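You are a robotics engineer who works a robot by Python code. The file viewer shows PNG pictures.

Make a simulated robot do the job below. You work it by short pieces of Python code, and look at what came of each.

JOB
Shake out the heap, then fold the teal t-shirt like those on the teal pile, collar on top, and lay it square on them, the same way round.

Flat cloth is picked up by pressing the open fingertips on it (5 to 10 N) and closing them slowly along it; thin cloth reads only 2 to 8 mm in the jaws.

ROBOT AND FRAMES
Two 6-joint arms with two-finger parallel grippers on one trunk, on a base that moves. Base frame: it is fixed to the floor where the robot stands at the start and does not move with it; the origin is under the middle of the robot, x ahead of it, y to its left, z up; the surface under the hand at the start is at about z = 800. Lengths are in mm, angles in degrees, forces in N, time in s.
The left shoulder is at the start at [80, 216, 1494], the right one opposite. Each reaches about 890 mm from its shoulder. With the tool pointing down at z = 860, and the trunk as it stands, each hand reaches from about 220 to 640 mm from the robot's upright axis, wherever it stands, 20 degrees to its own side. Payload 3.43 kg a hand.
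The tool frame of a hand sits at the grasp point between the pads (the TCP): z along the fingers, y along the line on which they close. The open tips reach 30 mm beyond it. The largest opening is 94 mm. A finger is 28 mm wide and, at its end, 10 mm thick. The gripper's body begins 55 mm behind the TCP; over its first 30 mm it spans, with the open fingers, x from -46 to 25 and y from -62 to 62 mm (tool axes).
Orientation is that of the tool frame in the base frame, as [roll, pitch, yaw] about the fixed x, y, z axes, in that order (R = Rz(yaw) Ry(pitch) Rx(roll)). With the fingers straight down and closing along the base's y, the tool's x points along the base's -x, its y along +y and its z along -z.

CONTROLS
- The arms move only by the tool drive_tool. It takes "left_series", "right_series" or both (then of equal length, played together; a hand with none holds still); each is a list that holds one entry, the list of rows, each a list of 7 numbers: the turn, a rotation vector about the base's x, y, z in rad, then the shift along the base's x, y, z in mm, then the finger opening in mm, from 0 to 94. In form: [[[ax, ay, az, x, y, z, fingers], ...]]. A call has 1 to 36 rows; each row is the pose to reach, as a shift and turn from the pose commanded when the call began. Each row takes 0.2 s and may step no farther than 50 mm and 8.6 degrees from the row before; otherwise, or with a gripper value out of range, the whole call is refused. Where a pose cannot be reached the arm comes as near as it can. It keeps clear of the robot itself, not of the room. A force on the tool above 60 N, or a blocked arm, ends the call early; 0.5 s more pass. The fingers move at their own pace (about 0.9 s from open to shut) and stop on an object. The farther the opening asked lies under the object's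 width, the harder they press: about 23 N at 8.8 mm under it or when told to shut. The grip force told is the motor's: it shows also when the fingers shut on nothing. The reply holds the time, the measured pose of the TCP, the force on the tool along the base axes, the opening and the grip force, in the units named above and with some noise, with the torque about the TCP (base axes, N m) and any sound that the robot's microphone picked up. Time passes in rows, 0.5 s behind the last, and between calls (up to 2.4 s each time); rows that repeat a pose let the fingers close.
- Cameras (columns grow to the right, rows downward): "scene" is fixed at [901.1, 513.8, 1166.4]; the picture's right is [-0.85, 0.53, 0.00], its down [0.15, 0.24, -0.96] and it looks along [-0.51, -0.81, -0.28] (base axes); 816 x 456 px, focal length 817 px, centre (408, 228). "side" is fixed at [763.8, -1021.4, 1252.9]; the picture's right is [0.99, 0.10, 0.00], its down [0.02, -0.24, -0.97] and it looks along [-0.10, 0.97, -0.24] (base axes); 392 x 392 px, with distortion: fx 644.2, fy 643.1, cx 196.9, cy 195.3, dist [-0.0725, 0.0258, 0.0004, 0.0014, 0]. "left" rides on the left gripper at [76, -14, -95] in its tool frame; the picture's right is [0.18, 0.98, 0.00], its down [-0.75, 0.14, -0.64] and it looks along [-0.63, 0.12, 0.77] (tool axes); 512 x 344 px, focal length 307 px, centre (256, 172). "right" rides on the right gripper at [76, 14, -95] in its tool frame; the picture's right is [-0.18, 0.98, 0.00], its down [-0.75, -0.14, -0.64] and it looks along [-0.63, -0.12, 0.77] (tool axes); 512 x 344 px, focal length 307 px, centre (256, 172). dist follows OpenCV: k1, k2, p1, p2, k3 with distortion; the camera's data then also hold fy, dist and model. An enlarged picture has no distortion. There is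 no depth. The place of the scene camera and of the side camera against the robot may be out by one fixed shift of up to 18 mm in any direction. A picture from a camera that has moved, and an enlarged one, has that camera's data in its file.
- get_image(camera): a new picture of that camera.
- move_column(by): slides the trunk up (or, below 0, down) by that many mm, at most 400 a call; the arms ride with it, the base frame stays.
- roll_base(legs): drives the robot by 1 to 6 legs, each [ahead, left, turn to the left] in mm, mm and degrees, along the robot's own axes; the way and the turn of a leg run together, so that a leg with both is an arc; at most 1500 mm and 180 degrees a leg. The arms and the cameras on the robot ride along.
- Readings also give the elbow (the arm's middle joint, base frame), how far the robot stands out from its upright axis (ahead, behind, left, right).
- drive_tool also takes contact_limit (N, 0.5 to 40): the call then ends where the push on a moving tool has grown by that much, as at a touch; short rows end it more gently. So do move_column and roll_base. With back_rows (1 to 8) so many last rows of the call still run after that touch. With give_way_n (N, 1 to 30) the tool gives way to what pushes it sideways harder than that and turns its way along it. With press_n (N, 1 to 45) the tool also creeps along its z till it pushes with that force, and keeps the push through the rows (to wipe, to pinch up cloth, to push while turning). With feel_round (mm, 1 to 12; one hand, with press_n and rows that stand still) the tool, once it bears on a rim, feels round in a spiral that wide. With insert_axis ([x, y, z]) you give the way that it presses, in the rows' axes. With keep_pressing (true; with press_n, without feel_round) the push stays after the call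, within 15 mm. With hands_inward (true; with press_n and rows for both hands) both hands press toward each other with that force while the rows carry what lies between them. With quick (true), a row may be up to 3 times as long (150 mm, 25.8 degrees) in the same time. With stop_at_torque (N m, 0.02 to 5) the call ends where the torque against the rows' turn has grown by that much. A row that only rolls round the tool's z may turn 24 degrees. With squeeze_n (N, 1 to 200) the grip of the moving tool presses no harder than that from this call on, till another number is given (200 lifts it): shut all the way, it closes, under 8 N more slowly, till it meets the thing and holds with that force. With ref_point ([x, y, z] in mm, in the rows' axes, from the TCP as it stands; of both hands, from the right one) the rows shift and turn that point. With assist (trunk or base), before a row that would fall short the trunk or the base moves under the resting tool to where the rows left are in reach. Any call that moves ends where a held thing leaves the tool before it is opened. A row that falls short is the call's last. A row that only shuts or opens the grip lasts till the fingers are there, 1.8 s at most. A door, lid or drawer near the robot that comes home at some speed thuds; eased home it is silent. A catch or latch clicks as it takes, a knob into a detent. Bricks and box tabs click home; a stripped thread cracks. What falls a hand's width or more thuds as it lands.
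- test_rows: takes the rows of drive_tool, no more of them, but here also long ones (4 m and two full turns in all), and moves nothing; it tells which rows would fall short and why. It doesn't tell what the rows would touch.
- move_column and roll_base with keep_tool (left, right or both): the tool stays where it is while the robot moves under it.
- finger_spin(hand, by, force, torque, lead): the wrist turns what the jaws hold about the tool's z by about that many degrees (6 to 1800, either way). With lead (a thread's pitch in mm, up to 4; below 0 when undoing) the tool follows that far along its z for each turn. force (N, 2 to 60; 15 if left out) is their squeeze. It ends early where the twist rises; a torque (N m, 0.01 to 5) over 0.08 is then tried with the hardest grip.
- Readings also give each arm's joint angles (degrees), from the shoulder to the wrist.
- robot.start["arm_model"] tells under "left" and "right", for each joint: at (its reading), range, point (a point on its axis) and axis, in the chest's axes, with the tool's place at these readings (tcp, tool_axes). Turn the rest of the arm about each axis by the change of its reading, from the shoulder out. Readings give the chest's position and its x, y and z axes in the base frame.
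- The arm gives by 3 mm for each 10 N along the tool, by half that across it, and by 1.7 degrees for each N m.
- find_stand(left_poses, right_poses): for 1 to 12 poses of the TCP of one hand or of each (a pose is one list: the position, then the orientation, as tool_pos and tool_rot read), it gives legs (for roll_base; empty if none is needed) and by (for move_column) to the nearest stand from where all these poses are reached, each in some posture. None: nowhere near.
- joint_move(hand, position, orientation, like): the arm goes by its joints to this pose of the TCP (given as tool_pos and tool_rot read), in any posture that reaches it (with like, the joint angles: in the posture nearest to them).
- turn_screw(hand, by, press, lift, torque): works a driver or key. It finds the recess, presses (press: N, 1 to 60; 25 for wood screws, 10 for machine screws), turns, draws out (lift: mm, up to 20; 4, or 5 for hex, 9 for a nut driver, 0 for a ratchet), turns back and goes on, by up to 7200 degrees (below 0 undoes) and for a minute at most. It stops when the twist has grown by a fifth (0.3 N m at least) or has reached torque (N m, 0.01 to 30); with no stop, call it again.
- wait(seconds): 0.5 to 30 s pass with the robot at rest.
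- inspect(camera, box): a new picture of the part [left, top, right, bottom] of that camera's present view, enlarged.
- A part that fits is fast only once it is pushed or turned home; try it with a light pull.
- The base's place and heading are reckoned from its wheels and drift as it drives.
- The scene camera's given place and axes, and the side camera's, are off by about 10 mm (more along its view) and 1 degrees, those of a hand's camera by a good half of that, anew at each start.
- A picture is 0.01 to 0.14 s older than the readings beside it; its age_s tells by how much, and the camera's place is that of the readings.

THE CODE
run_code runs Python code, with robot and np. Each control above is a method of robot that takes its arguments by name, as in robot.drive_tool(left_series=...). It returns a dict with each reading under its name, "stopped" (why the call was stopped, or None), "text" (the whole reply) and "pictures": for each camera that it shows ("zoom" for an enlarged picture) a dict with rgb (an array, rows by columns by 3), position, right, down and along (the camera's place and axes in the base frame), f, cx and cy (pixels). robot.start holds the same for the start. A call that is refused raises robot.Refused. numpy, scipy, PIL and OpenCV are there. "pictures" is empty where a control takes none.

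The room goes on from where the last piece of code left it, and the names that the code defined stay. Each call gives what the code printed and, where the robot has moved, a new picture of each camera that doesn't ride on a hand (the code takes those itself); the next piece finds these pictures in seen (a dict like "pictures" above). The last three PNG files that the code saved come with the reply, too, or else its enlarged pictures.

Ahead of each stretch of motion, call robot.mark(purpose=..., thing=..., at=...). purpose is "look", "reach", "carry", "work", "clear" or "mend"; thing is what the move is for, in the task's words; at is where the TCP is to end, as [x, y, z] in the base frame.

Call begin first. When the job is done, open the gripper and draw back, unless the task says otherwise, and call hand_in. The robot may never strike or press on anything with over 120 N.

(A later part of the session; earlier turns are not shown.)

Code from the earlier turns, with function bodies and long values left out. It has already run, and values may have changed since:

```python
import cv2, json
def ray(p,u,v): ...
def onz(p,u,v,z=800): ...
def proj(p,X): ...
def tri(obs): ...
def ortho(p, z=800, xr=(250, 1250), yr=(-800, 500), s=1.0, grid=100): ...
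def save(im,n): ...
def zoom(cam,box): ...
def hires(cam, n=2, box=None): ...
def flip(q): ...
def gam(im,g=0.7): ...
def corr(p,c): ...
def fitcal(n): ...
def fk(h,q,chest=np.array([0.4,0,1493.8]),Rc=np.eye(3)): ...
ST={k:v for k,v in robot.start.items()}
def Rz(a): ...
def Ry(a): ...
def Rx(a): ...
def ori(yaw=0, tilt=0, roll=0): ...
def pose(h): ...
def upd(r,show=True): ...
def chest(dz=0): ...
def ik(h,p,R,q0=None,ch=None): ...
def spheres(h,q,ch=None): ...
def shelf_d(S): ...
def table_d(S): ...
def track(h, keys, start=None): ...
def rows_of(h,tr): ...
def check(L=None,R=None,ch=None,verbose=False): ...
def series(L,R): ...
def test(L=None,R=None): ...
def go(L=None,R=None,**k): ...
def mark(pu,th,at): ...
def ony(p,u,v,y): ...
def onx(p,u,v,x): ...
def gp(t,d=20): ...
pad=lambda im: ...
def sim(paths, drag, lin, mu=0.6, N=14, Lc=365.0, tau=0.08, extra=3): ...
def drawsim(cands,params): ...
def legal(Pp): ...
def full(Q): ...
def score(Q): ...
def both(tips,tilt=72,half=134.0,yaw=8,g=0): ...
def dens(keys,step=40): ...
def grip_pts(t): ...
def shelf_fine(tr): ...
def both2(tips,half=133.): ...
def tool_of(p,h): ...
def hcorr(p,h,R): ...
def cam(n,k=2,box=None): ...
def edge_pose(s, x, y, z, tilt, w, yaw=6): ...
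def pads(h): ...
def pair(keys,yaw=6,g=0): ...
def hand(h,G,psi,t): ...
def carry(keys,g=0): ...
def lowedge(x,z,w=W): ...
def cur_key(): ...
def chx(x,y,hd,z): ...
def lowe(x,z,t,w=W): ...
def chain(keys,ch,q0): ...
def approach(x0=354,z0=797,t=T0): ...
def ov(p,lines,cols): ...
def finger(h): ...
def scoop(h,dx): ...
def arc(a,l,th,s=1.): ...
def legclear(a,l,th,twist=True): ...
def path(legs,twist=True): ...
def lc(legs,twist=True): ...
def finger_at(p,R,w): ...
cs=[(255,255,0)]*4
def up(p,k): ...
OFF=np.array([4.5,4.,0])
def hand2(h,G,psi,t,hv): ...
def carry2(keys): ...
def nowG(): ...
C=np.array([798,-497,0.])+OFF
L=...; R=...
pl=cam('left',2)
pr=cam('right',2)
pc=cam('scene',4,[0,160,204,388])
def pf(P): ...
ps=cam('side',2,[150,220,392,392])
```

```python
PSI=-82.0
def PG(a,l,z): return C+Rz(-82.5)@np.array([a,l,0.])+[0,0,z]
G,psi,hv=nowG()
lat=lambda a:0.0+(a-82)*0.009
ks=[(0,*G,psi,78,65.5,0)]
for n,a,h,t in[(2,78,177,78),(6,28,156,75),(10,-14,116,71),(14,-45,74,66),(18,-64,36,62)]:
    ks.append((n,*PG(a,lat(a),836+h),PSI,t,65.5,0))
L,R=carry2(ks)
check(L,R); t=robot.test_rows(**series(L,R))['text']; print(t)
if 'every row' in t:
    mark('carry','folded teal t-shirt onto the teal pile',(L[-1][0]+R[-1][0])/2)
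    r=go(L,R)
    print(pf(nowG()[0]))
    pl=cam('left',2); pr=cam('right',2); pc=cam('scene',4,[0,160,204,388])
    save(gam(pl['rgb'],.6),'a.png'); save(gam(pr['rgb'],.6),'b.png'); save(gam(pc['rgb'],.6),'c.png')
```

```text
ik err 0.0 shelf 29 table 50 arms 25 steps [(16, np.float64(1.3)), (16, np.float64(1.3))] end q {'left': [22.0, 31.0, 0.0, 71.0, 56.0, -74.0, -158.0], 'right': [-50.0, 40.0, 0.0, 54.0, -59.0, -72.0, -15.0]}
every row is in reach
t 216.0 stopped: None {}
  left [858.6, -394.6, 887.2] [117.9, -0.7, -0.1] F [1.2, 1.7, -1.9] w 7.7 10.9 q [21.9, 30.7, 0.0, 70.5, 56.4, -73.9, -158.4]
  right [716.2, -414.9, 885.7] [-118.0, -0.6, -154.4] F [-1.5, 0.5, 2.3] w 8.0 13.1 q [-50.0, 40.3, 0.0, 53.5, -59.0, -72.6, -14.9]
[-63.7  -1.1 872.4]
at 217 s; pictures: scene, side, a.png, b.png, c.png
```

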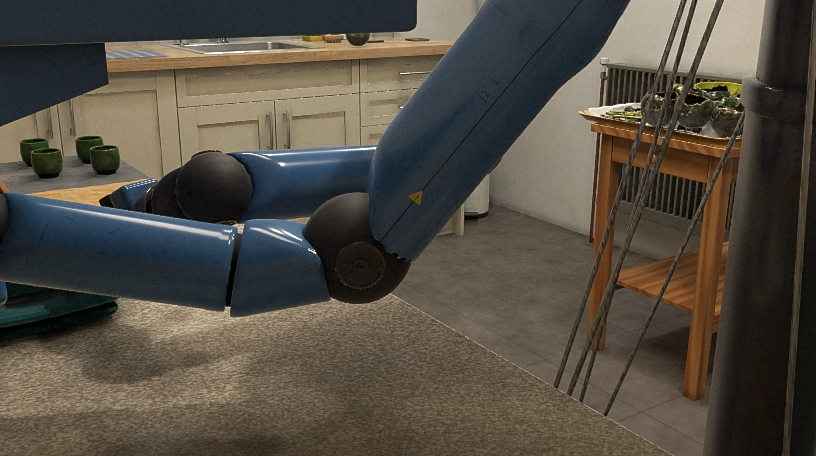

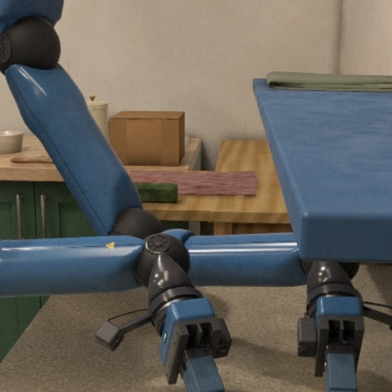

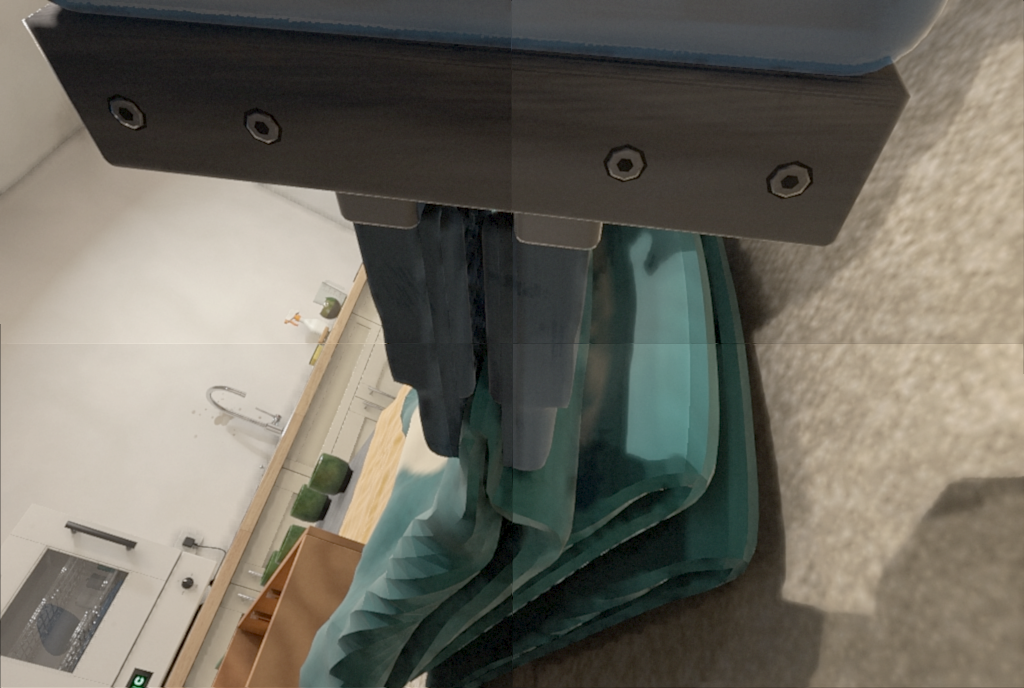

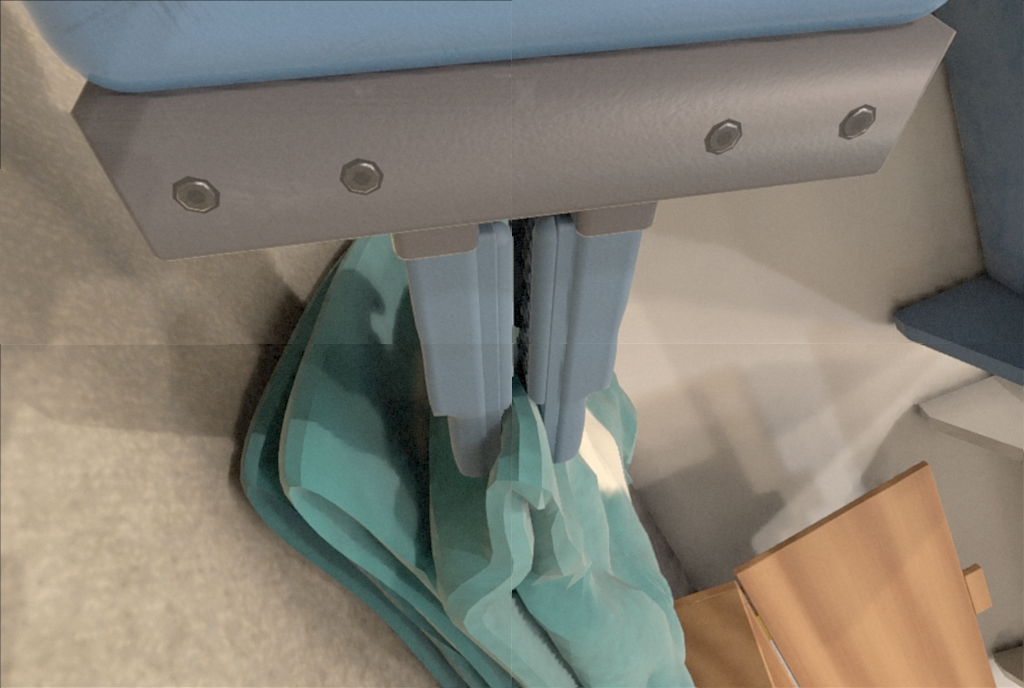

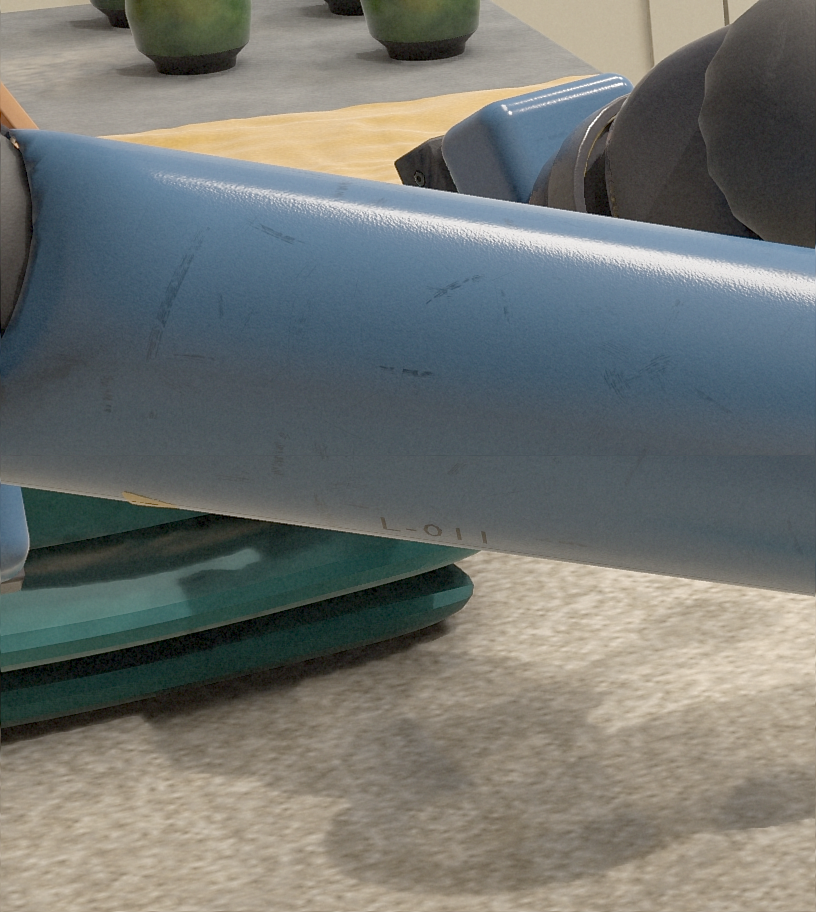

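```python
print('cams',pf(pl['position']),pf(pr['position']))
for z in (822,830,838):
    print(z,'R top shirt fold',[pf(onz(pr,a,b,z))[:2] for a,b in[(283,480),(282,420),(310,320),(345,250)]])
    print(z,'L top shirt fold',[pf(onz(pl,a,b,z))[:2] for a,b in[(708,490),(718,420),(715,320),(703,240)]])
for z in (803,810):
    print(z,'R bottom fold',[pf(onz(pr,a,b,z))[:2] for a,b in[(242,490),(252,410),(295,320)]])
    print(z,'L bottom fold',[pf(onz(pl,a,b,z))[:2] for a,b in[(748,565),(757,480),(748,340)]])
for z in (838,846):
    print(z,'R my bottom bend/side',[pf(onz(pr,a,b,z))[:2] for a,b in[(430,430),(430,520),(440,595),(480,650),(510,686)]])
    print(z,'L my bottom bend/side',[pf(onz(pl,a,b,z))[:2] for a,b in[(590,300),(578,450),(570,545),(500,605),(430,665)]])
for z in (828,836):
    print(z,'R pile side',[pf(onz(pr,a,b,z))[:2] for a,b in[(295,487),(370,540),(436,590)]])
    print(z,'L pile side',[pf(onz(pl,a,b,z))[:2] for a,b in[(690,470),(620,500),(575,535)]])
a=cam('left',4,[128,172,384,344]); b=cam('right',4,[128,172,384,344])
save(gam(a['rgb'],.55),'a.png'); save(gam(b['rgb'],.55),'b.png')
a=cam('left',4,[128,0,384,172]); b=cam('right',4,[128,0,384,172])
save(gam(a['rgb'],.55),'a.png'); save(gam(b['rgb'],.55),'b.png')
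```

```text
cams [-172.9  156.2  914.3] [-151.1 -176.   917.9]
822 R top shirt fold [array([-83.8, -76.4]), array([-90.2, -62. ]), array([-94.8, -22.5]), array([-93.9,  25.6])]
822 L top shirt fold [array([-82.1,  70.9]), array([-88.8,  54.1]), array([-94. ,  21.4]), array([-95.6, -16.4])]
830 R top shirt fold [array([-89.4, -84.7]), array([-95.3, -71.5]), array([-99.5, -35.4]), array([-98.7,   8.8])]
830 L top shirt fold [array([-90. ,  78.3]), array([-96.1,  63. ]), array([-100.8,   33.1]), array([-102.3,   -1.4])]
838 R top shirt fold [array([-95., -93.]), array([-100.4,  -81. ]), array([-104.2,  -48.2]), array([-103.5,   -8. ])]
838 L top shirt fold [array([-97.9,  85.7]), array([-103.4,   71.8]), array([-107.7,   44.8]), array([-109. ,   13.5])]
803 R bottom fold [array([-80.8, -68.2]), array([-88.1, -44.9]), array([-88.7,   0.9])]
803 L bottom fold [array([-72.9,  79.5]), array([-80.8,  59.4]), array([-88.5,  13.2])]
810 R bottom fold [array([-85.1, -74.8]), array([-91.9, -52.9]), array([-92.5,  -9.9])]
810 L bottom fold [array([-79.2,  84.3]), array([-86.6,  65.5]), array([-93.8,  22.2])]
838 R my bottom bend/side [array([-53. , -39.4]), array([-48.3, -69.5]), array([-41.1, -87.1]), array([-22.1, -91.9]), array([ -6.8, -94.3])]
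838 L my bottom bend/side [array([-54.4, -16.9]), array([-49.9,  47.1]), array([-47.6,  76. ]), array([-9.8, 79. ]), array([40.3, 83.1])]
846 R my bottom bend/side [array([-62.8, -53.1]), array([-58.6, -80.1]), array([-52.1, -96. ]), array([ -35. , -100.3]), array([ -21.2, -102.5])]
846 L my bottom bend/side [array([-66.8,   1.2]), array([-62.8,  58.5]), array([-60.8,  84.4]), array([-26.9,  87.1]), array([18. , 90.8])]
828 R pile side [array([-84.5, -81.8]), array([-58.3, -78.4]), array([-29.4, -75.7])]
828 L pile side [array([-83.3,  68.5]), array([-55.9,  62.8]), array([-33.7,  63.4])]
836 R pile side [array([-90.4, -90.2]), array([-66.5, -87.1]), array([-40.2, -84.6])]
836 L pile side [array([-91.6,  76.6]), array([-66.8,  71.4]), array([-46.6,  72. ])]
at 221 s; pictures: a.png, b.png
```

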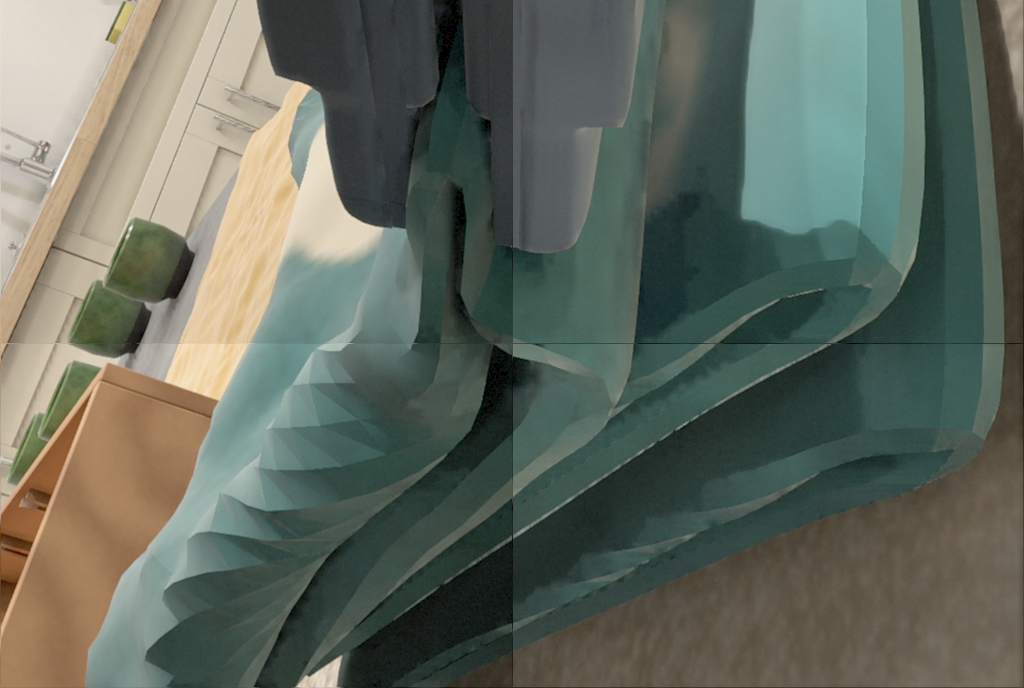

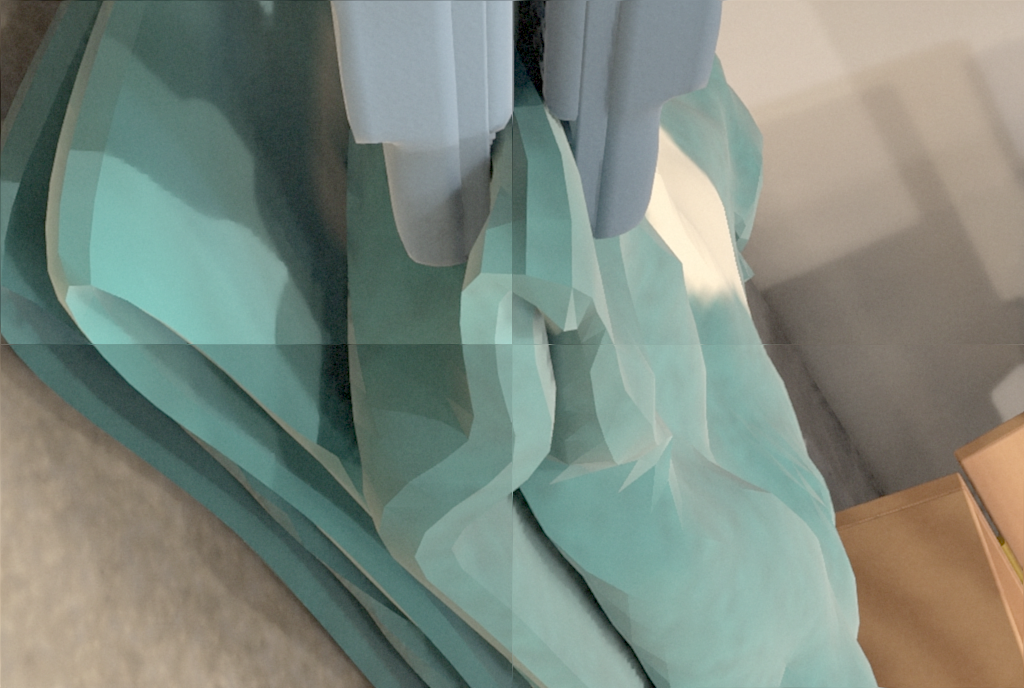

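```python
G,psi,hv=nowG()
L,R=carry2([(0,*G,psi,62,65.5,0),(4,*PG(-76,0.5,857),PSI,63,65.5,0)])
check(L,R); t=robot.test_rows(**series(L,R))['text']; print(t)
if 'every row' in t:
    mark('carry','folded teal t-shirt onto the teal pile',(L[-1][0]+R[-1][0])/2)
    r=go(L,R)
    print(pf(nowG()[0]))
    pl=cam('left',2); pr=cam('right',2)
    save(gam(pl['rgb'],.6),'a.png'); save(gam(pr['rgb'],.6),'b.png')
    G,psi,hv=nowG()
    L,R=carry2([(0,*G,psi,63,65.5,8),(2,*PG(-74,0.5,863),PSI,63,65.5,24),(3,*PG(-74,0.5,865),PSI,63,65.5,28),(9,*PG(-128,0.5,870),PSI,60,67,28)])
    check(L,R); test(L,R)
```

```text
ik err 0.0 shelf 120 table 34 arms 19 steps [(6, np.float64(0.4)), (5, np.float64(0.3))] end q {'left': [23.0, 29.0, 0.0, 69.0, 58.0, -73.0, -161.0], 'right': [-51.0, 41.0, 0.0, 49.0, -61.0, -71.0, -11.0]}
every row is in reach
t 225.2 stopped: None {}
  left [857.9, -381.9, 870.4] [117.3, -0.2, -0.1] F [-0.4, 1.4, -0.8] w 7.7 11.1 q [23.2, 29.4, 0.0, 69.3, 58.1, -73.6, -161.1]
  right [716.2, -402.6, 871.5] [-117.2, -0.9, -153.9] F [-1.4, 0.1, 2.0] w 8.0 13.5 q [-51.2, 40.4, 0.0, 50.2, -60.9, -71.6, -11.6]
[-7.600e+01  2.000e-01  8.572e+02]
ik err 0.0 shelf 110 table 37 arms 14 steps [(15, np.float64(0.9)), (15, np.float64(0.9))] end q {'left': [28.0, 26.0, 0.0, 79.0, 56.0, -82.0, -157.0], 'right': [-56.0, 40.0, 0.0, 55.0, -58.0, -78.0, -13.0]}
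every row is in reach
at 227 s; pictures: scene, side, a.png, b.png
```

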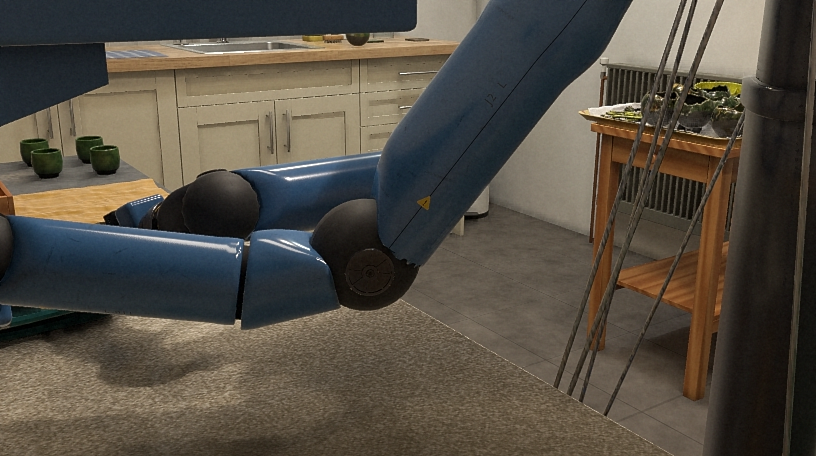

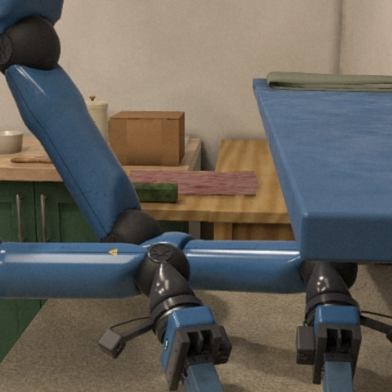

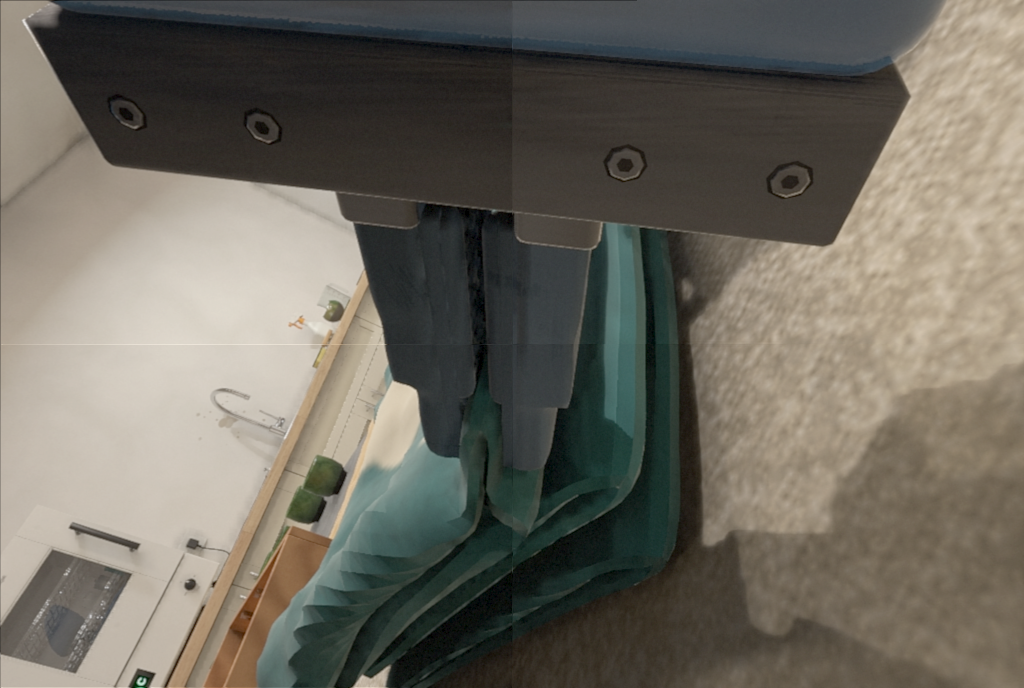

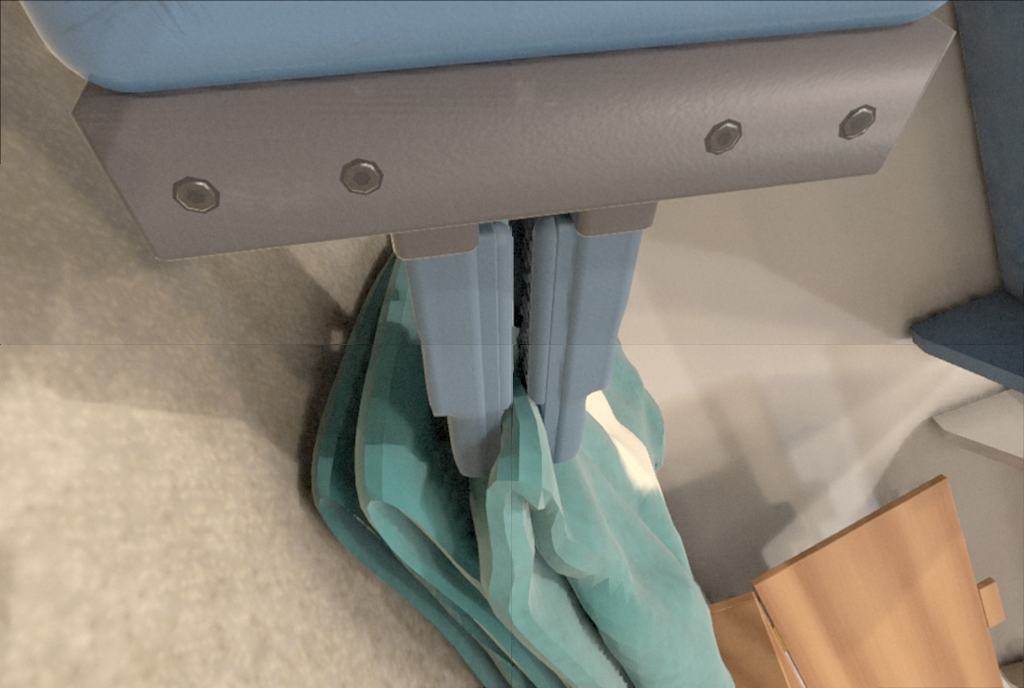

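```python
print('nose corners',pf(onz(pr,497,483,866)),pf(onz(pl,474,432,866)))
mark('clear','folded teal t-shirt',(L[-1][0]+R[-1][0])/2)
r=go(L,R)
print(pf(nowG()[0]))
pl=cam('left',2); pr=cam('right',2)
save(gam(pl['rgb'],.6),'a.png'); save(gam(pr['rgb'],.6),'b.png')
```

```text
nose corners [ -98.7 -105.6  866. ] [-96.5  84.4 866. ]
t 229.0 stopped: None {}
  left [851.8, -330.7, 884.9] [119.6, -0.2, 0.3] F [0.8, 0.4, -1.7] w 27.7 0.0 q [27.8, 25.6, 0.0, 79.5, 56.1, -81.5, -157.4]
  right [708.8, -352.0, 883.8] [-120.1, -0.1, -154.3] F [-1.0, 0.7, 2.6] w 28.1 0.2 q [-55.9, 40.1, 0.0, 54.7, -57.9, -78.2, -12.7]
[-1.280e+02  2.000e-01  8.694e+02]
at 229 s; pictures: scene, side, a.png, b.png
```

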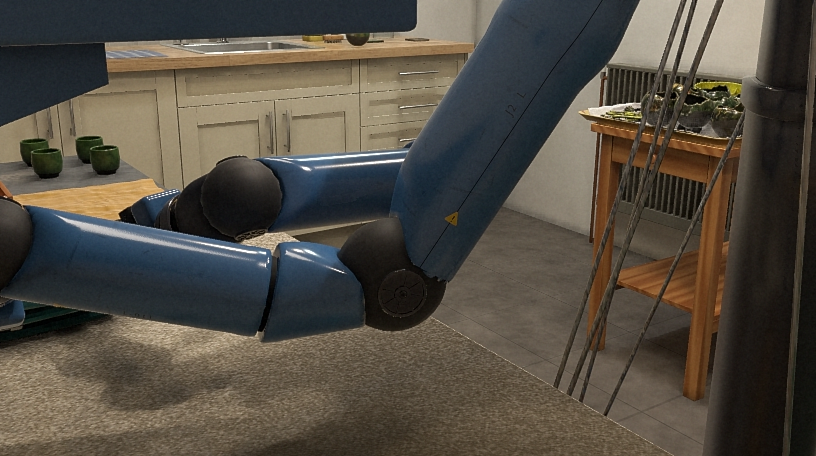

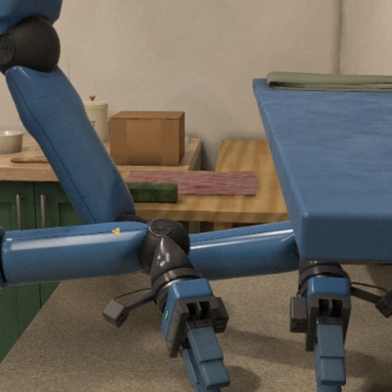

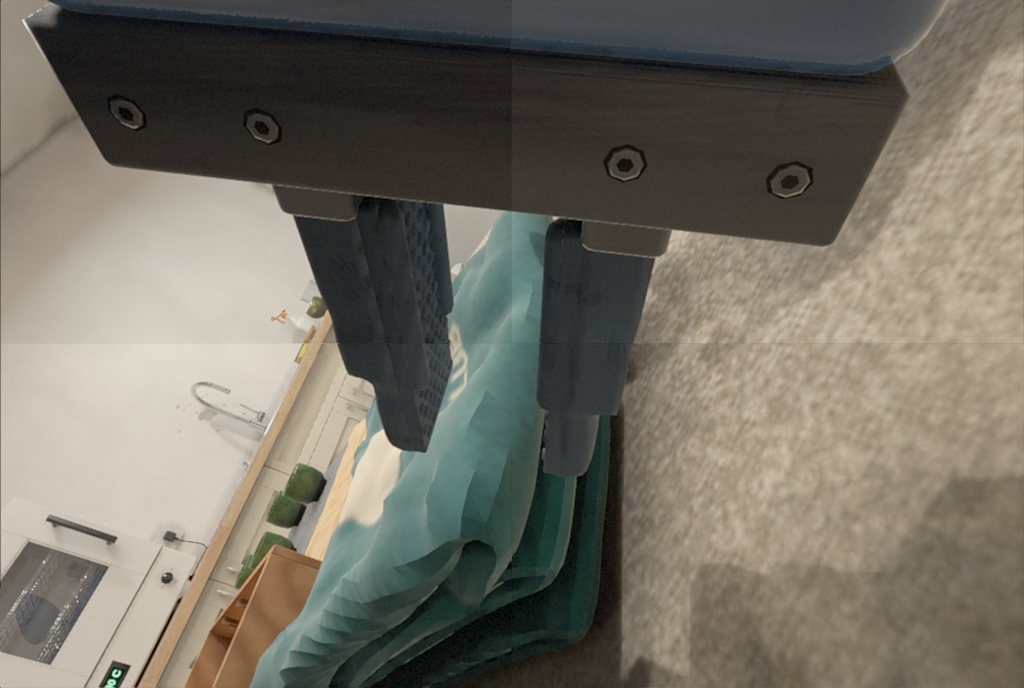

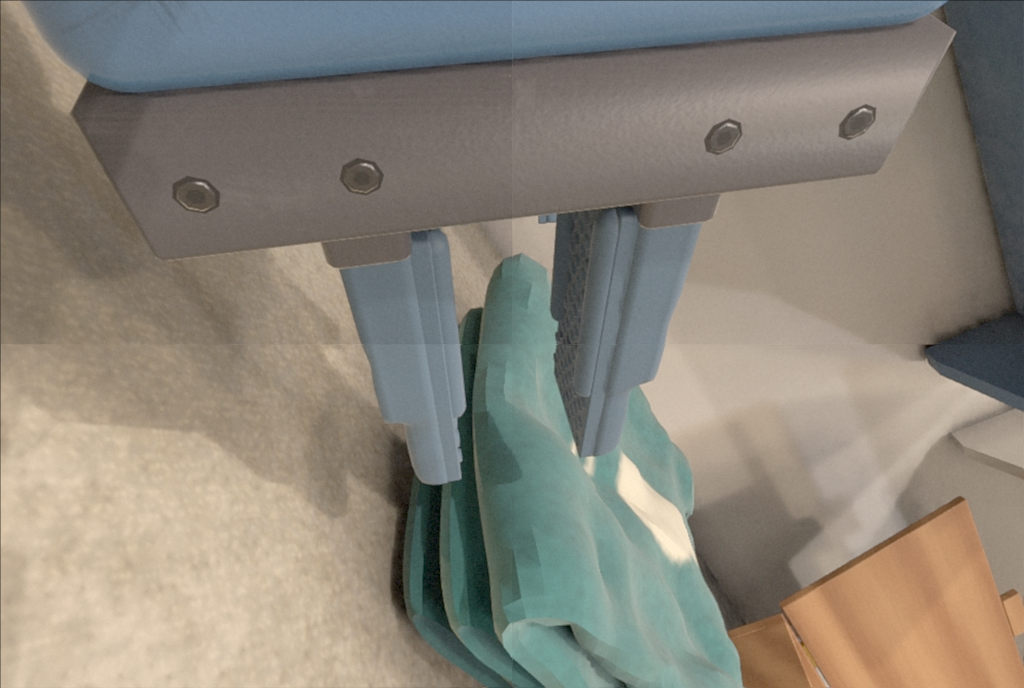

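```python
G,psi,hv=nowG()
L,R=carry2([(0,*G,psi,60,67,28),(3,*PG(-136,-3,905),-81,62,70,45),(8,*PG(-140,-18,975),-78,67,76,80)])
check(L,R); t=robot.test_rows(**series(L,R))['text']; print(t)
if 'every row' in t:
    mark('clear','folded teal t-shirt',(L[-1][0]+R[-1][0])/2)
    r=go(L,R)
    pl=cam('left',2); pr=cam('right',2); pc=cam('scene',5,[0,215,163,352])
    save(gam(pl['rgb'],.6),'a.png'); save(gam(pr['rgb'],.6),'b.png'); save(gam(pc['rgb'],.6),'c.png')
```

```text
ik err 0.0 shelf 31 table 61 arms 17 steps [(15, np.float64(1.4)), (16, np.float64(1.4))] end q {'left': [30.0, 24.0, 0.0, 97.0, 59.0, -85.0, -144.0], 'right': [-57.0, 34.0, 0.0, 80.0, -61.0, -84.0, -32.0]}
right hand would fall short: row 5, 6, 7, 8 (row 5: the arm would meet the robot's body; short by 8.0 mm and 1.0 degrees; no clear posture reaches the last pose from here; it does with the base 0.0 mm ahead and 100.0 to the left; it does with the tool turned by [13.0, 8.0, -1.0] degrees about the base axes; with assist the robot looks for a place from which the rows are in reach)
at 229 s; pictures: scene, side
```

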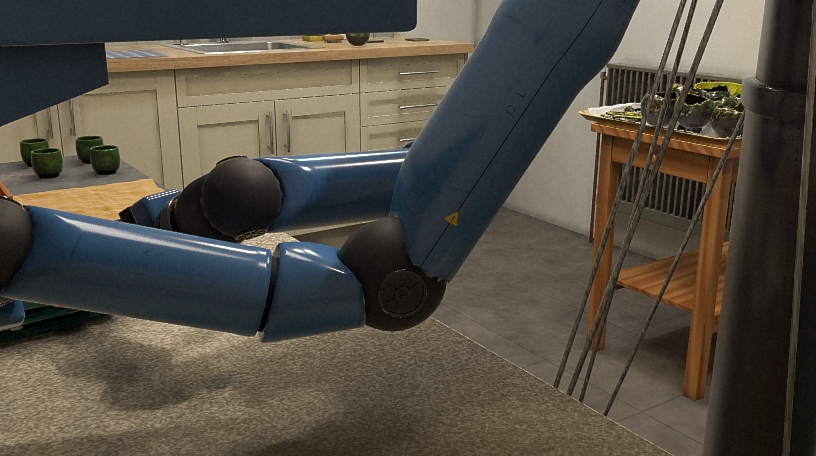

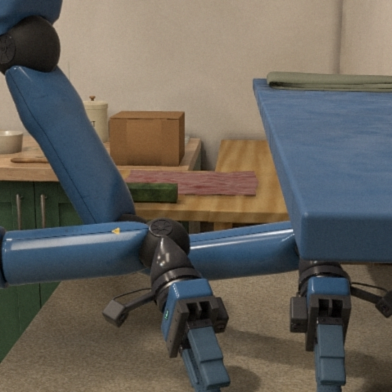

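```python
G,psi,hv=nowG()
for a,l,ps_ in[(-112,-15,-78),(-100,-15,-76),(-90,-20,-74)]:
    L,R=carry2([(0,*G,psi,60,67,28),(3,*PG(-125,-3,910),-81,62,69,45),(8,*PG(a,l,978),ps_,67,74,80)])
    check(L,R); t=robot.test_rows(**series(L,R))['text']; print(t[:120])
    if 'every row' in t: break
if 'every row' in t:
    mark('clear','folded teal t-shirt',(L[-1][0]+R[-1][0])/2)
    r=go(L,R)
    pl=cam('left',2); pr=cam('right',2); pc=cam('scene',5,[0,215,163,352])
    save(gam(pl['rgb'],.6),'a.png'); save(gam(pr['rgb'],.6),'b.png'); save(gam(pc['rgb'],.6),'c.png')
```

```text
ik err 0.0 shelf 28 table 63 arms 18 steps [(13, np.float64(1.4)), (15, np.float64(1.4))] end q {'left': [27.0, 26.0, 0.0, 94.0, 58.0, -83.0, -144.0], 'right': [-55.0, 35.0, 0.0, 79.0, -60.0, -82.0, -33.0]}
every row is in reach
t 231.3 stopped: None {}
  left [843.8, -341.1, 990.0] [113.7, -0.7, 3.8] F [0.3, 0.7, -1.4] w 79.8 0.0 q [26.9, 26.5, 0.0, 94.0, 57.5, -83.4, -143.2]
  right [687.4, -375.5, 990.5] [-113.4, -2.2, -150.0] F [-1.4, 0.9, 0.4] w 80.0 0.1 q [-54.5, 35.0, 0.0, 79.3, -59.8, -82.0, -33.3]
at 231 s; pictures: scene, side, a.png, b.png, c.png
```

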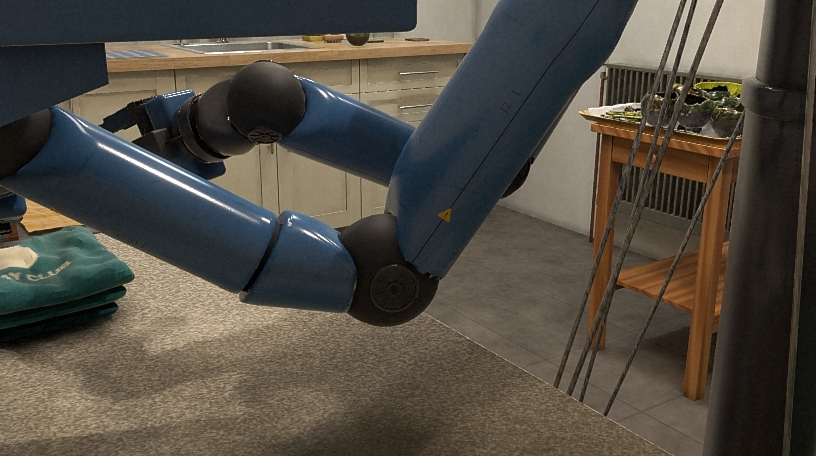

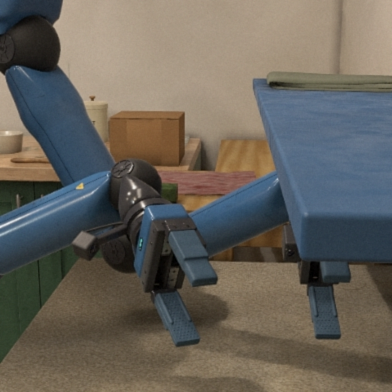

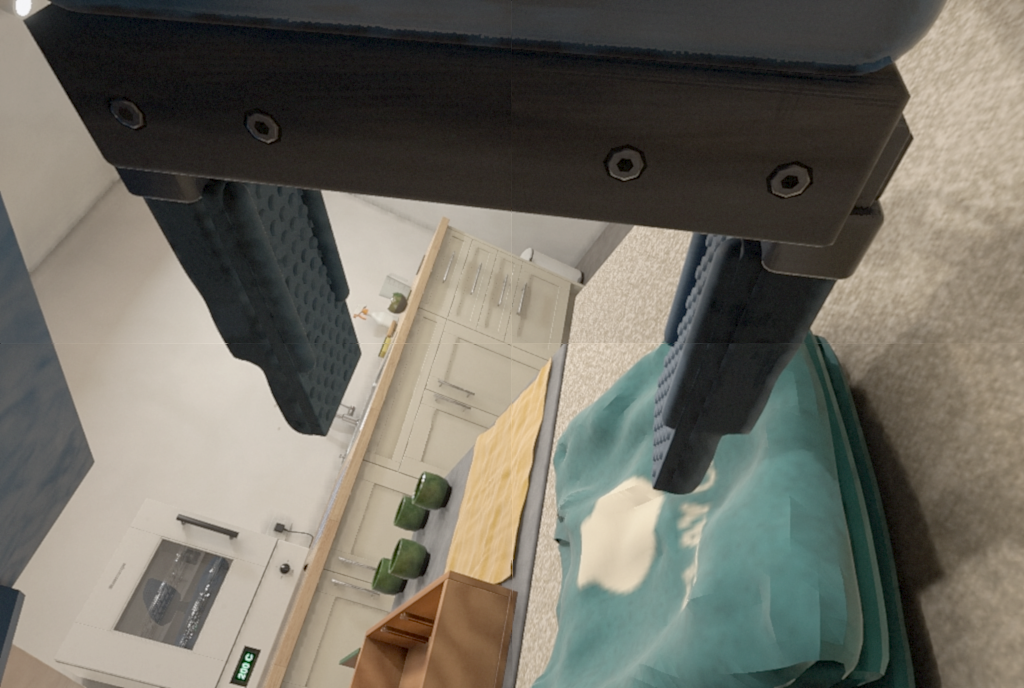

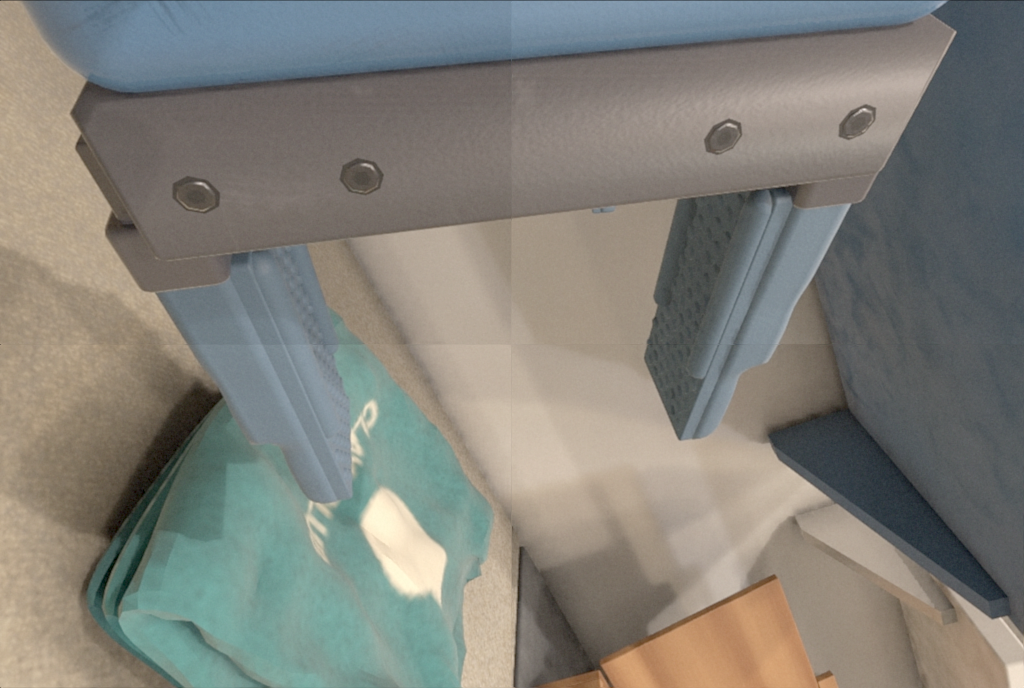

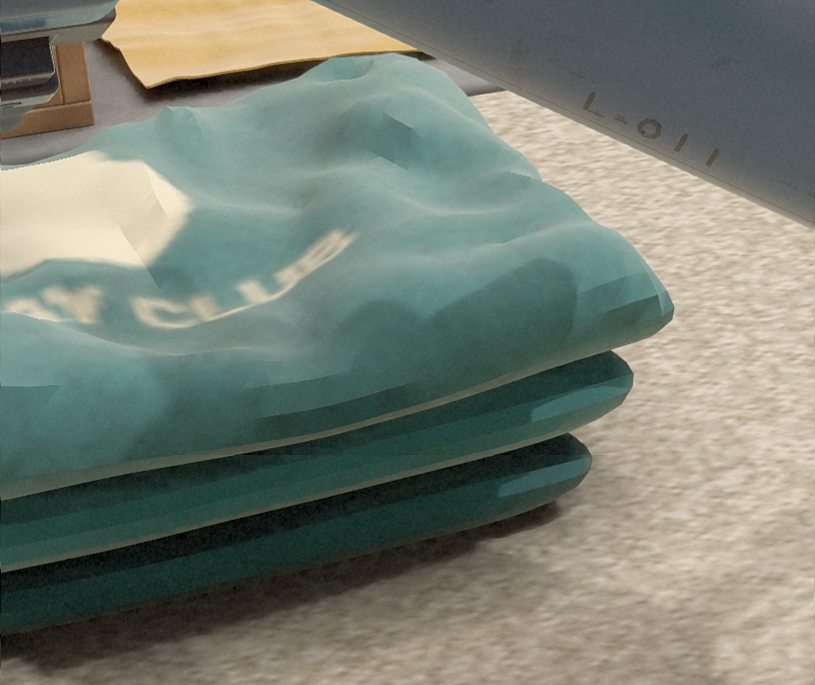

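```python
pcs=dict(pc); pcs['position']=np.array(pc['position'])+OFF
for nm,o in [('my right fold corner',[(pr,120,612),(pcs,673,315)]),('2nd right fold corner',[(pr,104,608),(pcs,632,375)]),('1st right fold corner',[(pr,88,600),(pcs,591,460)]),('my right collar corner',[(pl,555,455),(pcs,410,57)]),('print tip',[(pl,640,478),(pcs,192,205)])]:
    P,e=tri(o); print(nm,pf(P),e)
def portho(p,z,s=3):
    A,Lt=np.meshgrid(np.arange(150,-150,-1/s),np.arange(140,-140,-1/s),indexing='ij')
    X=C+np.stack([A,Lt,np.full_like(A,z)],-1)@Rz(-82.5).T
    uv=proj(p,X).astype(np.float32); im=np.ascontiguousarray(gam(cv2.remap(p['rgb'],uv[...,0],uv[...,1],cv2.INTER_CUBIC),.7))
    f=lambda a,l:(int((140-l)*s),int((150-a)*s))
    cv2.rectangle(im,f(102,88),f(-103,-96),(255,255,0),1)
    return im
a=cam('left',4,[0,0,256,258]); b=cam('right',4,[256,0,512,258])
save(np.hstack([portho(a,860),portho(b,860)]),'a.png')
save(gam(np.rot90(a['rgb'],-1).copy(),.7),'b.png'); save(gam(np.rot90(b['rgb'],1).copy(),.7),'c.png')
```

```text
my right fold corner [-98.3 -98.  850. ] [4.4, 4.4]
2nd right fold corner [-94.3 -89.2 835.2] [3.4, 3.4]
1st right fold corner [-90.7 -78.3 815.6] [4.1, 4.1]
my right collar corner [ 127.8 -116.   852.6] [0.6, 0.6]
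print tip [-13.6 -20.3 867.9] [0.1, 0.1]
at 231 s; pictures: a.png, b.png, c.png
```

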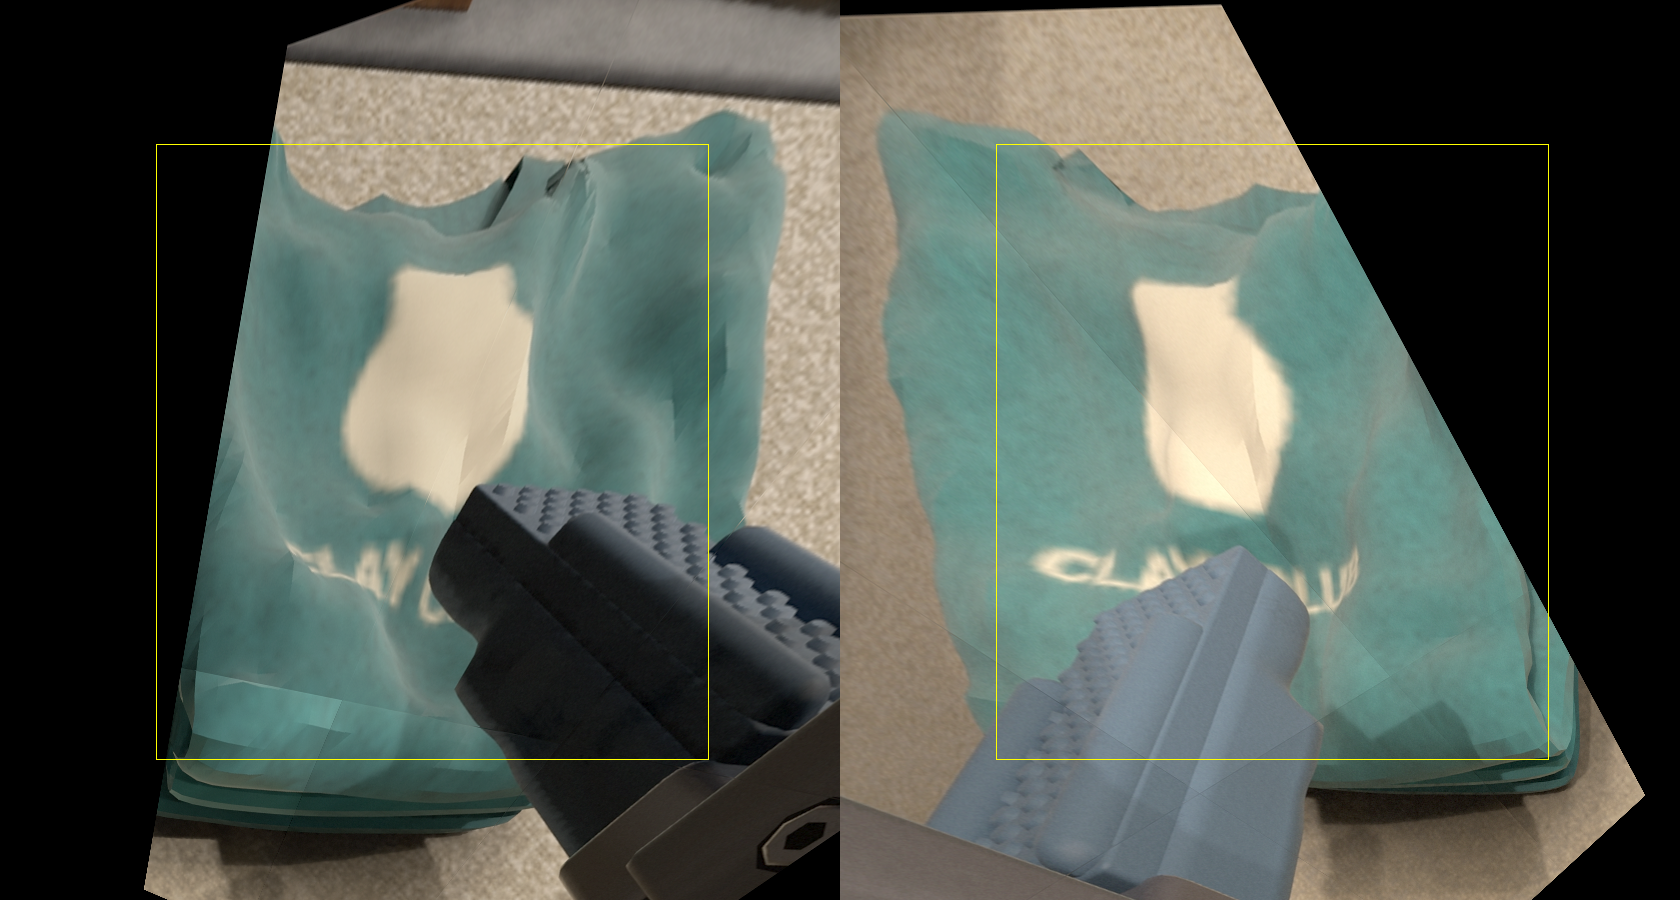

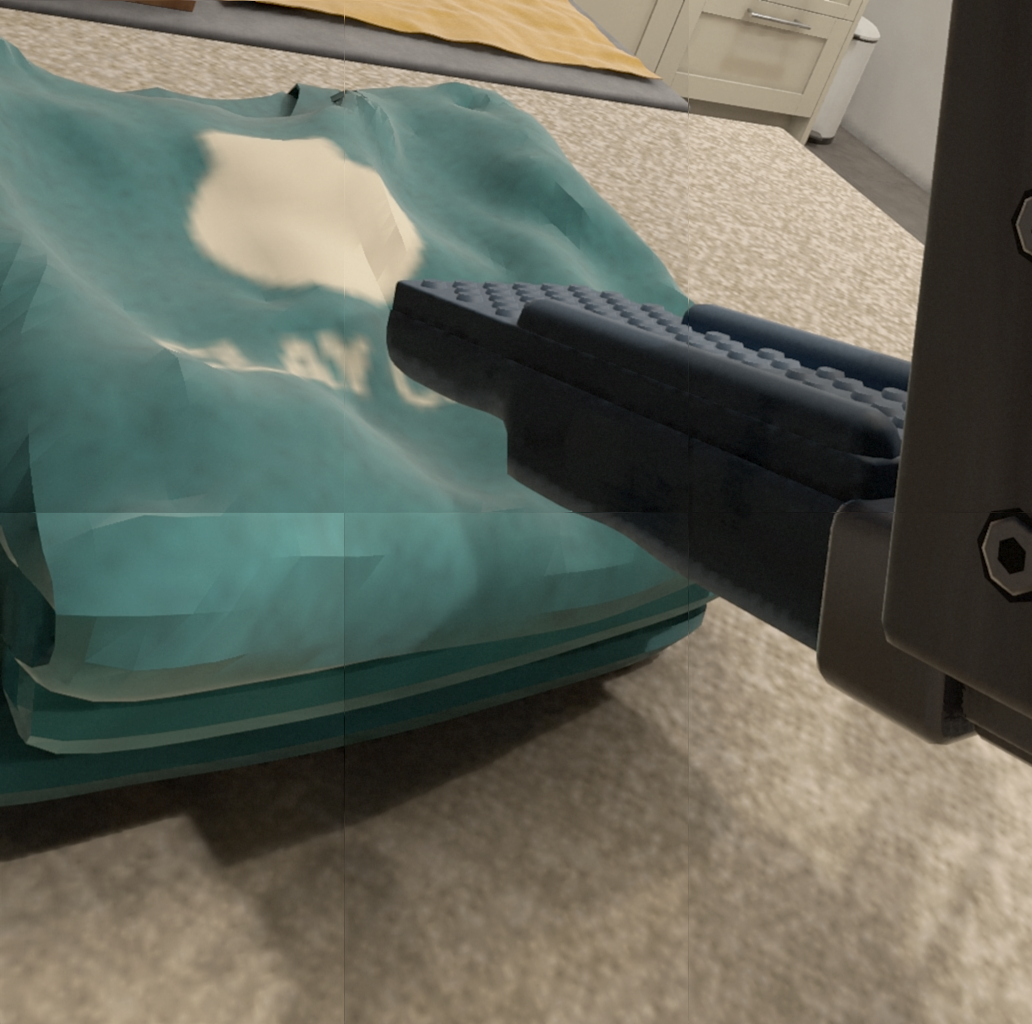

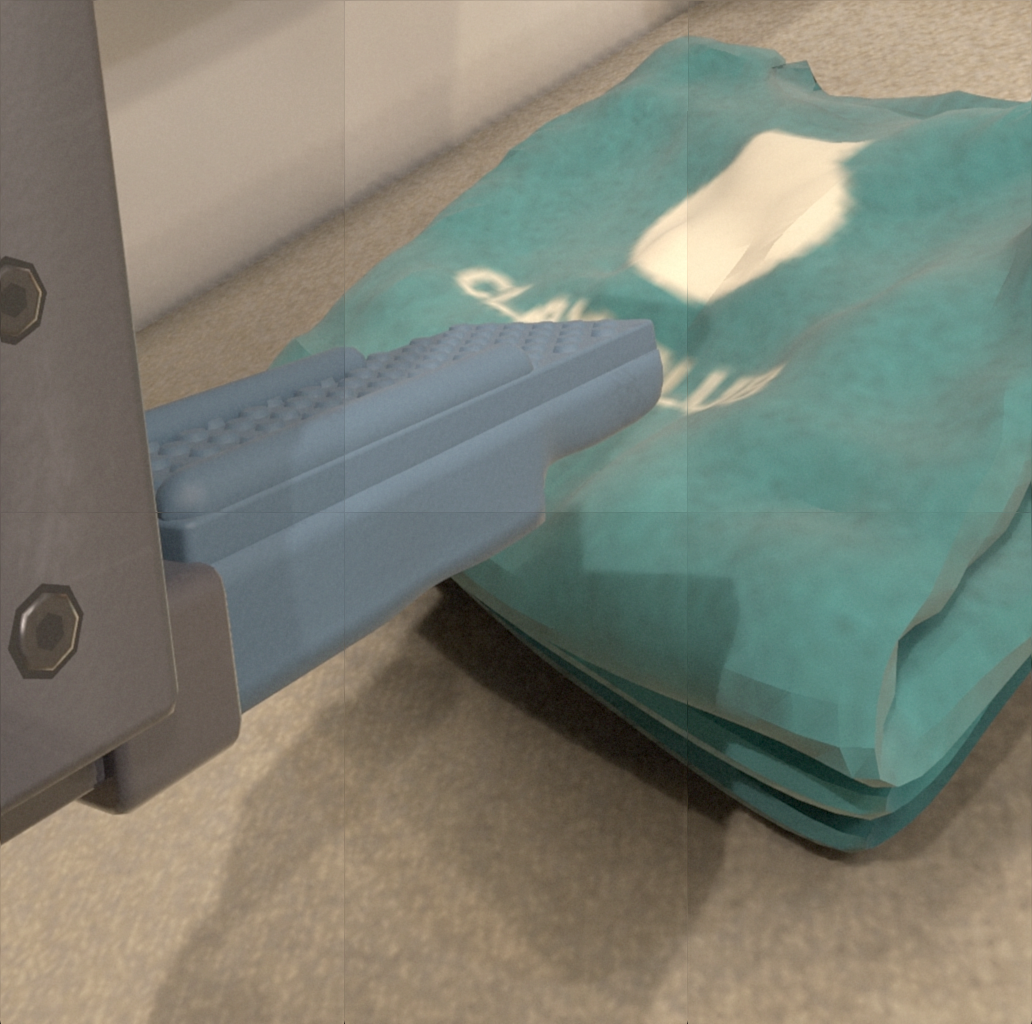

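```python
za=robot.inspect(camera='left',box=[190,0,280,135])['pictures']['zoom']
zb=robot.inspect(camera='right',box=[250,0,340,135])['pictures']['zoom']
save(gam(np.rot90(za['rgb'],1).copy(),.7),'b.png'); save(gam(np.rot90(zb['rgb'],-1).copy(),.7),'c.png')
def pt(p,u,v,z=860,s=3):
    X=C+Rz(-82.5)@np.array([150-v/s,140-u/s,z]); return (p,*proj(p,X[None])[0])
for nm,(u1,v1,u2,v2) in dict(ptl=(398,267,293,283),ptr=(510,265,398,280),pbot=(455,515,425,512),neckL=(383,195,240,150),neckR=(523,157,415,184)).items():
    P,e=tri([pt(a,u1,v1),pt(b,u2,v2)]); print(nm,pf(P),e)
print(pf(a['position']),pf(b['position']))
save(np.hstack([portho(a,875),portho(b,875)]),'a.png')
```

```text
ptl [ 33.5  20.  874.2] [0.2, 0.2]
ptr [ 32.9 -13.1 874.9] [0.3, 0.3]
pbot [-26.2  -7.9 864.2] [0.8, 0.8]
neckL [ 58.9  24.  877.3] [4.6, 4.6]
neckR [ 64.2 -16.7 874.6] [0.5, 0.5]
[-235.4  142.8 1010.3] [-188.4 -204.1 1017.3]
at 231 s; pictures: b.png, c.png, a.png
```

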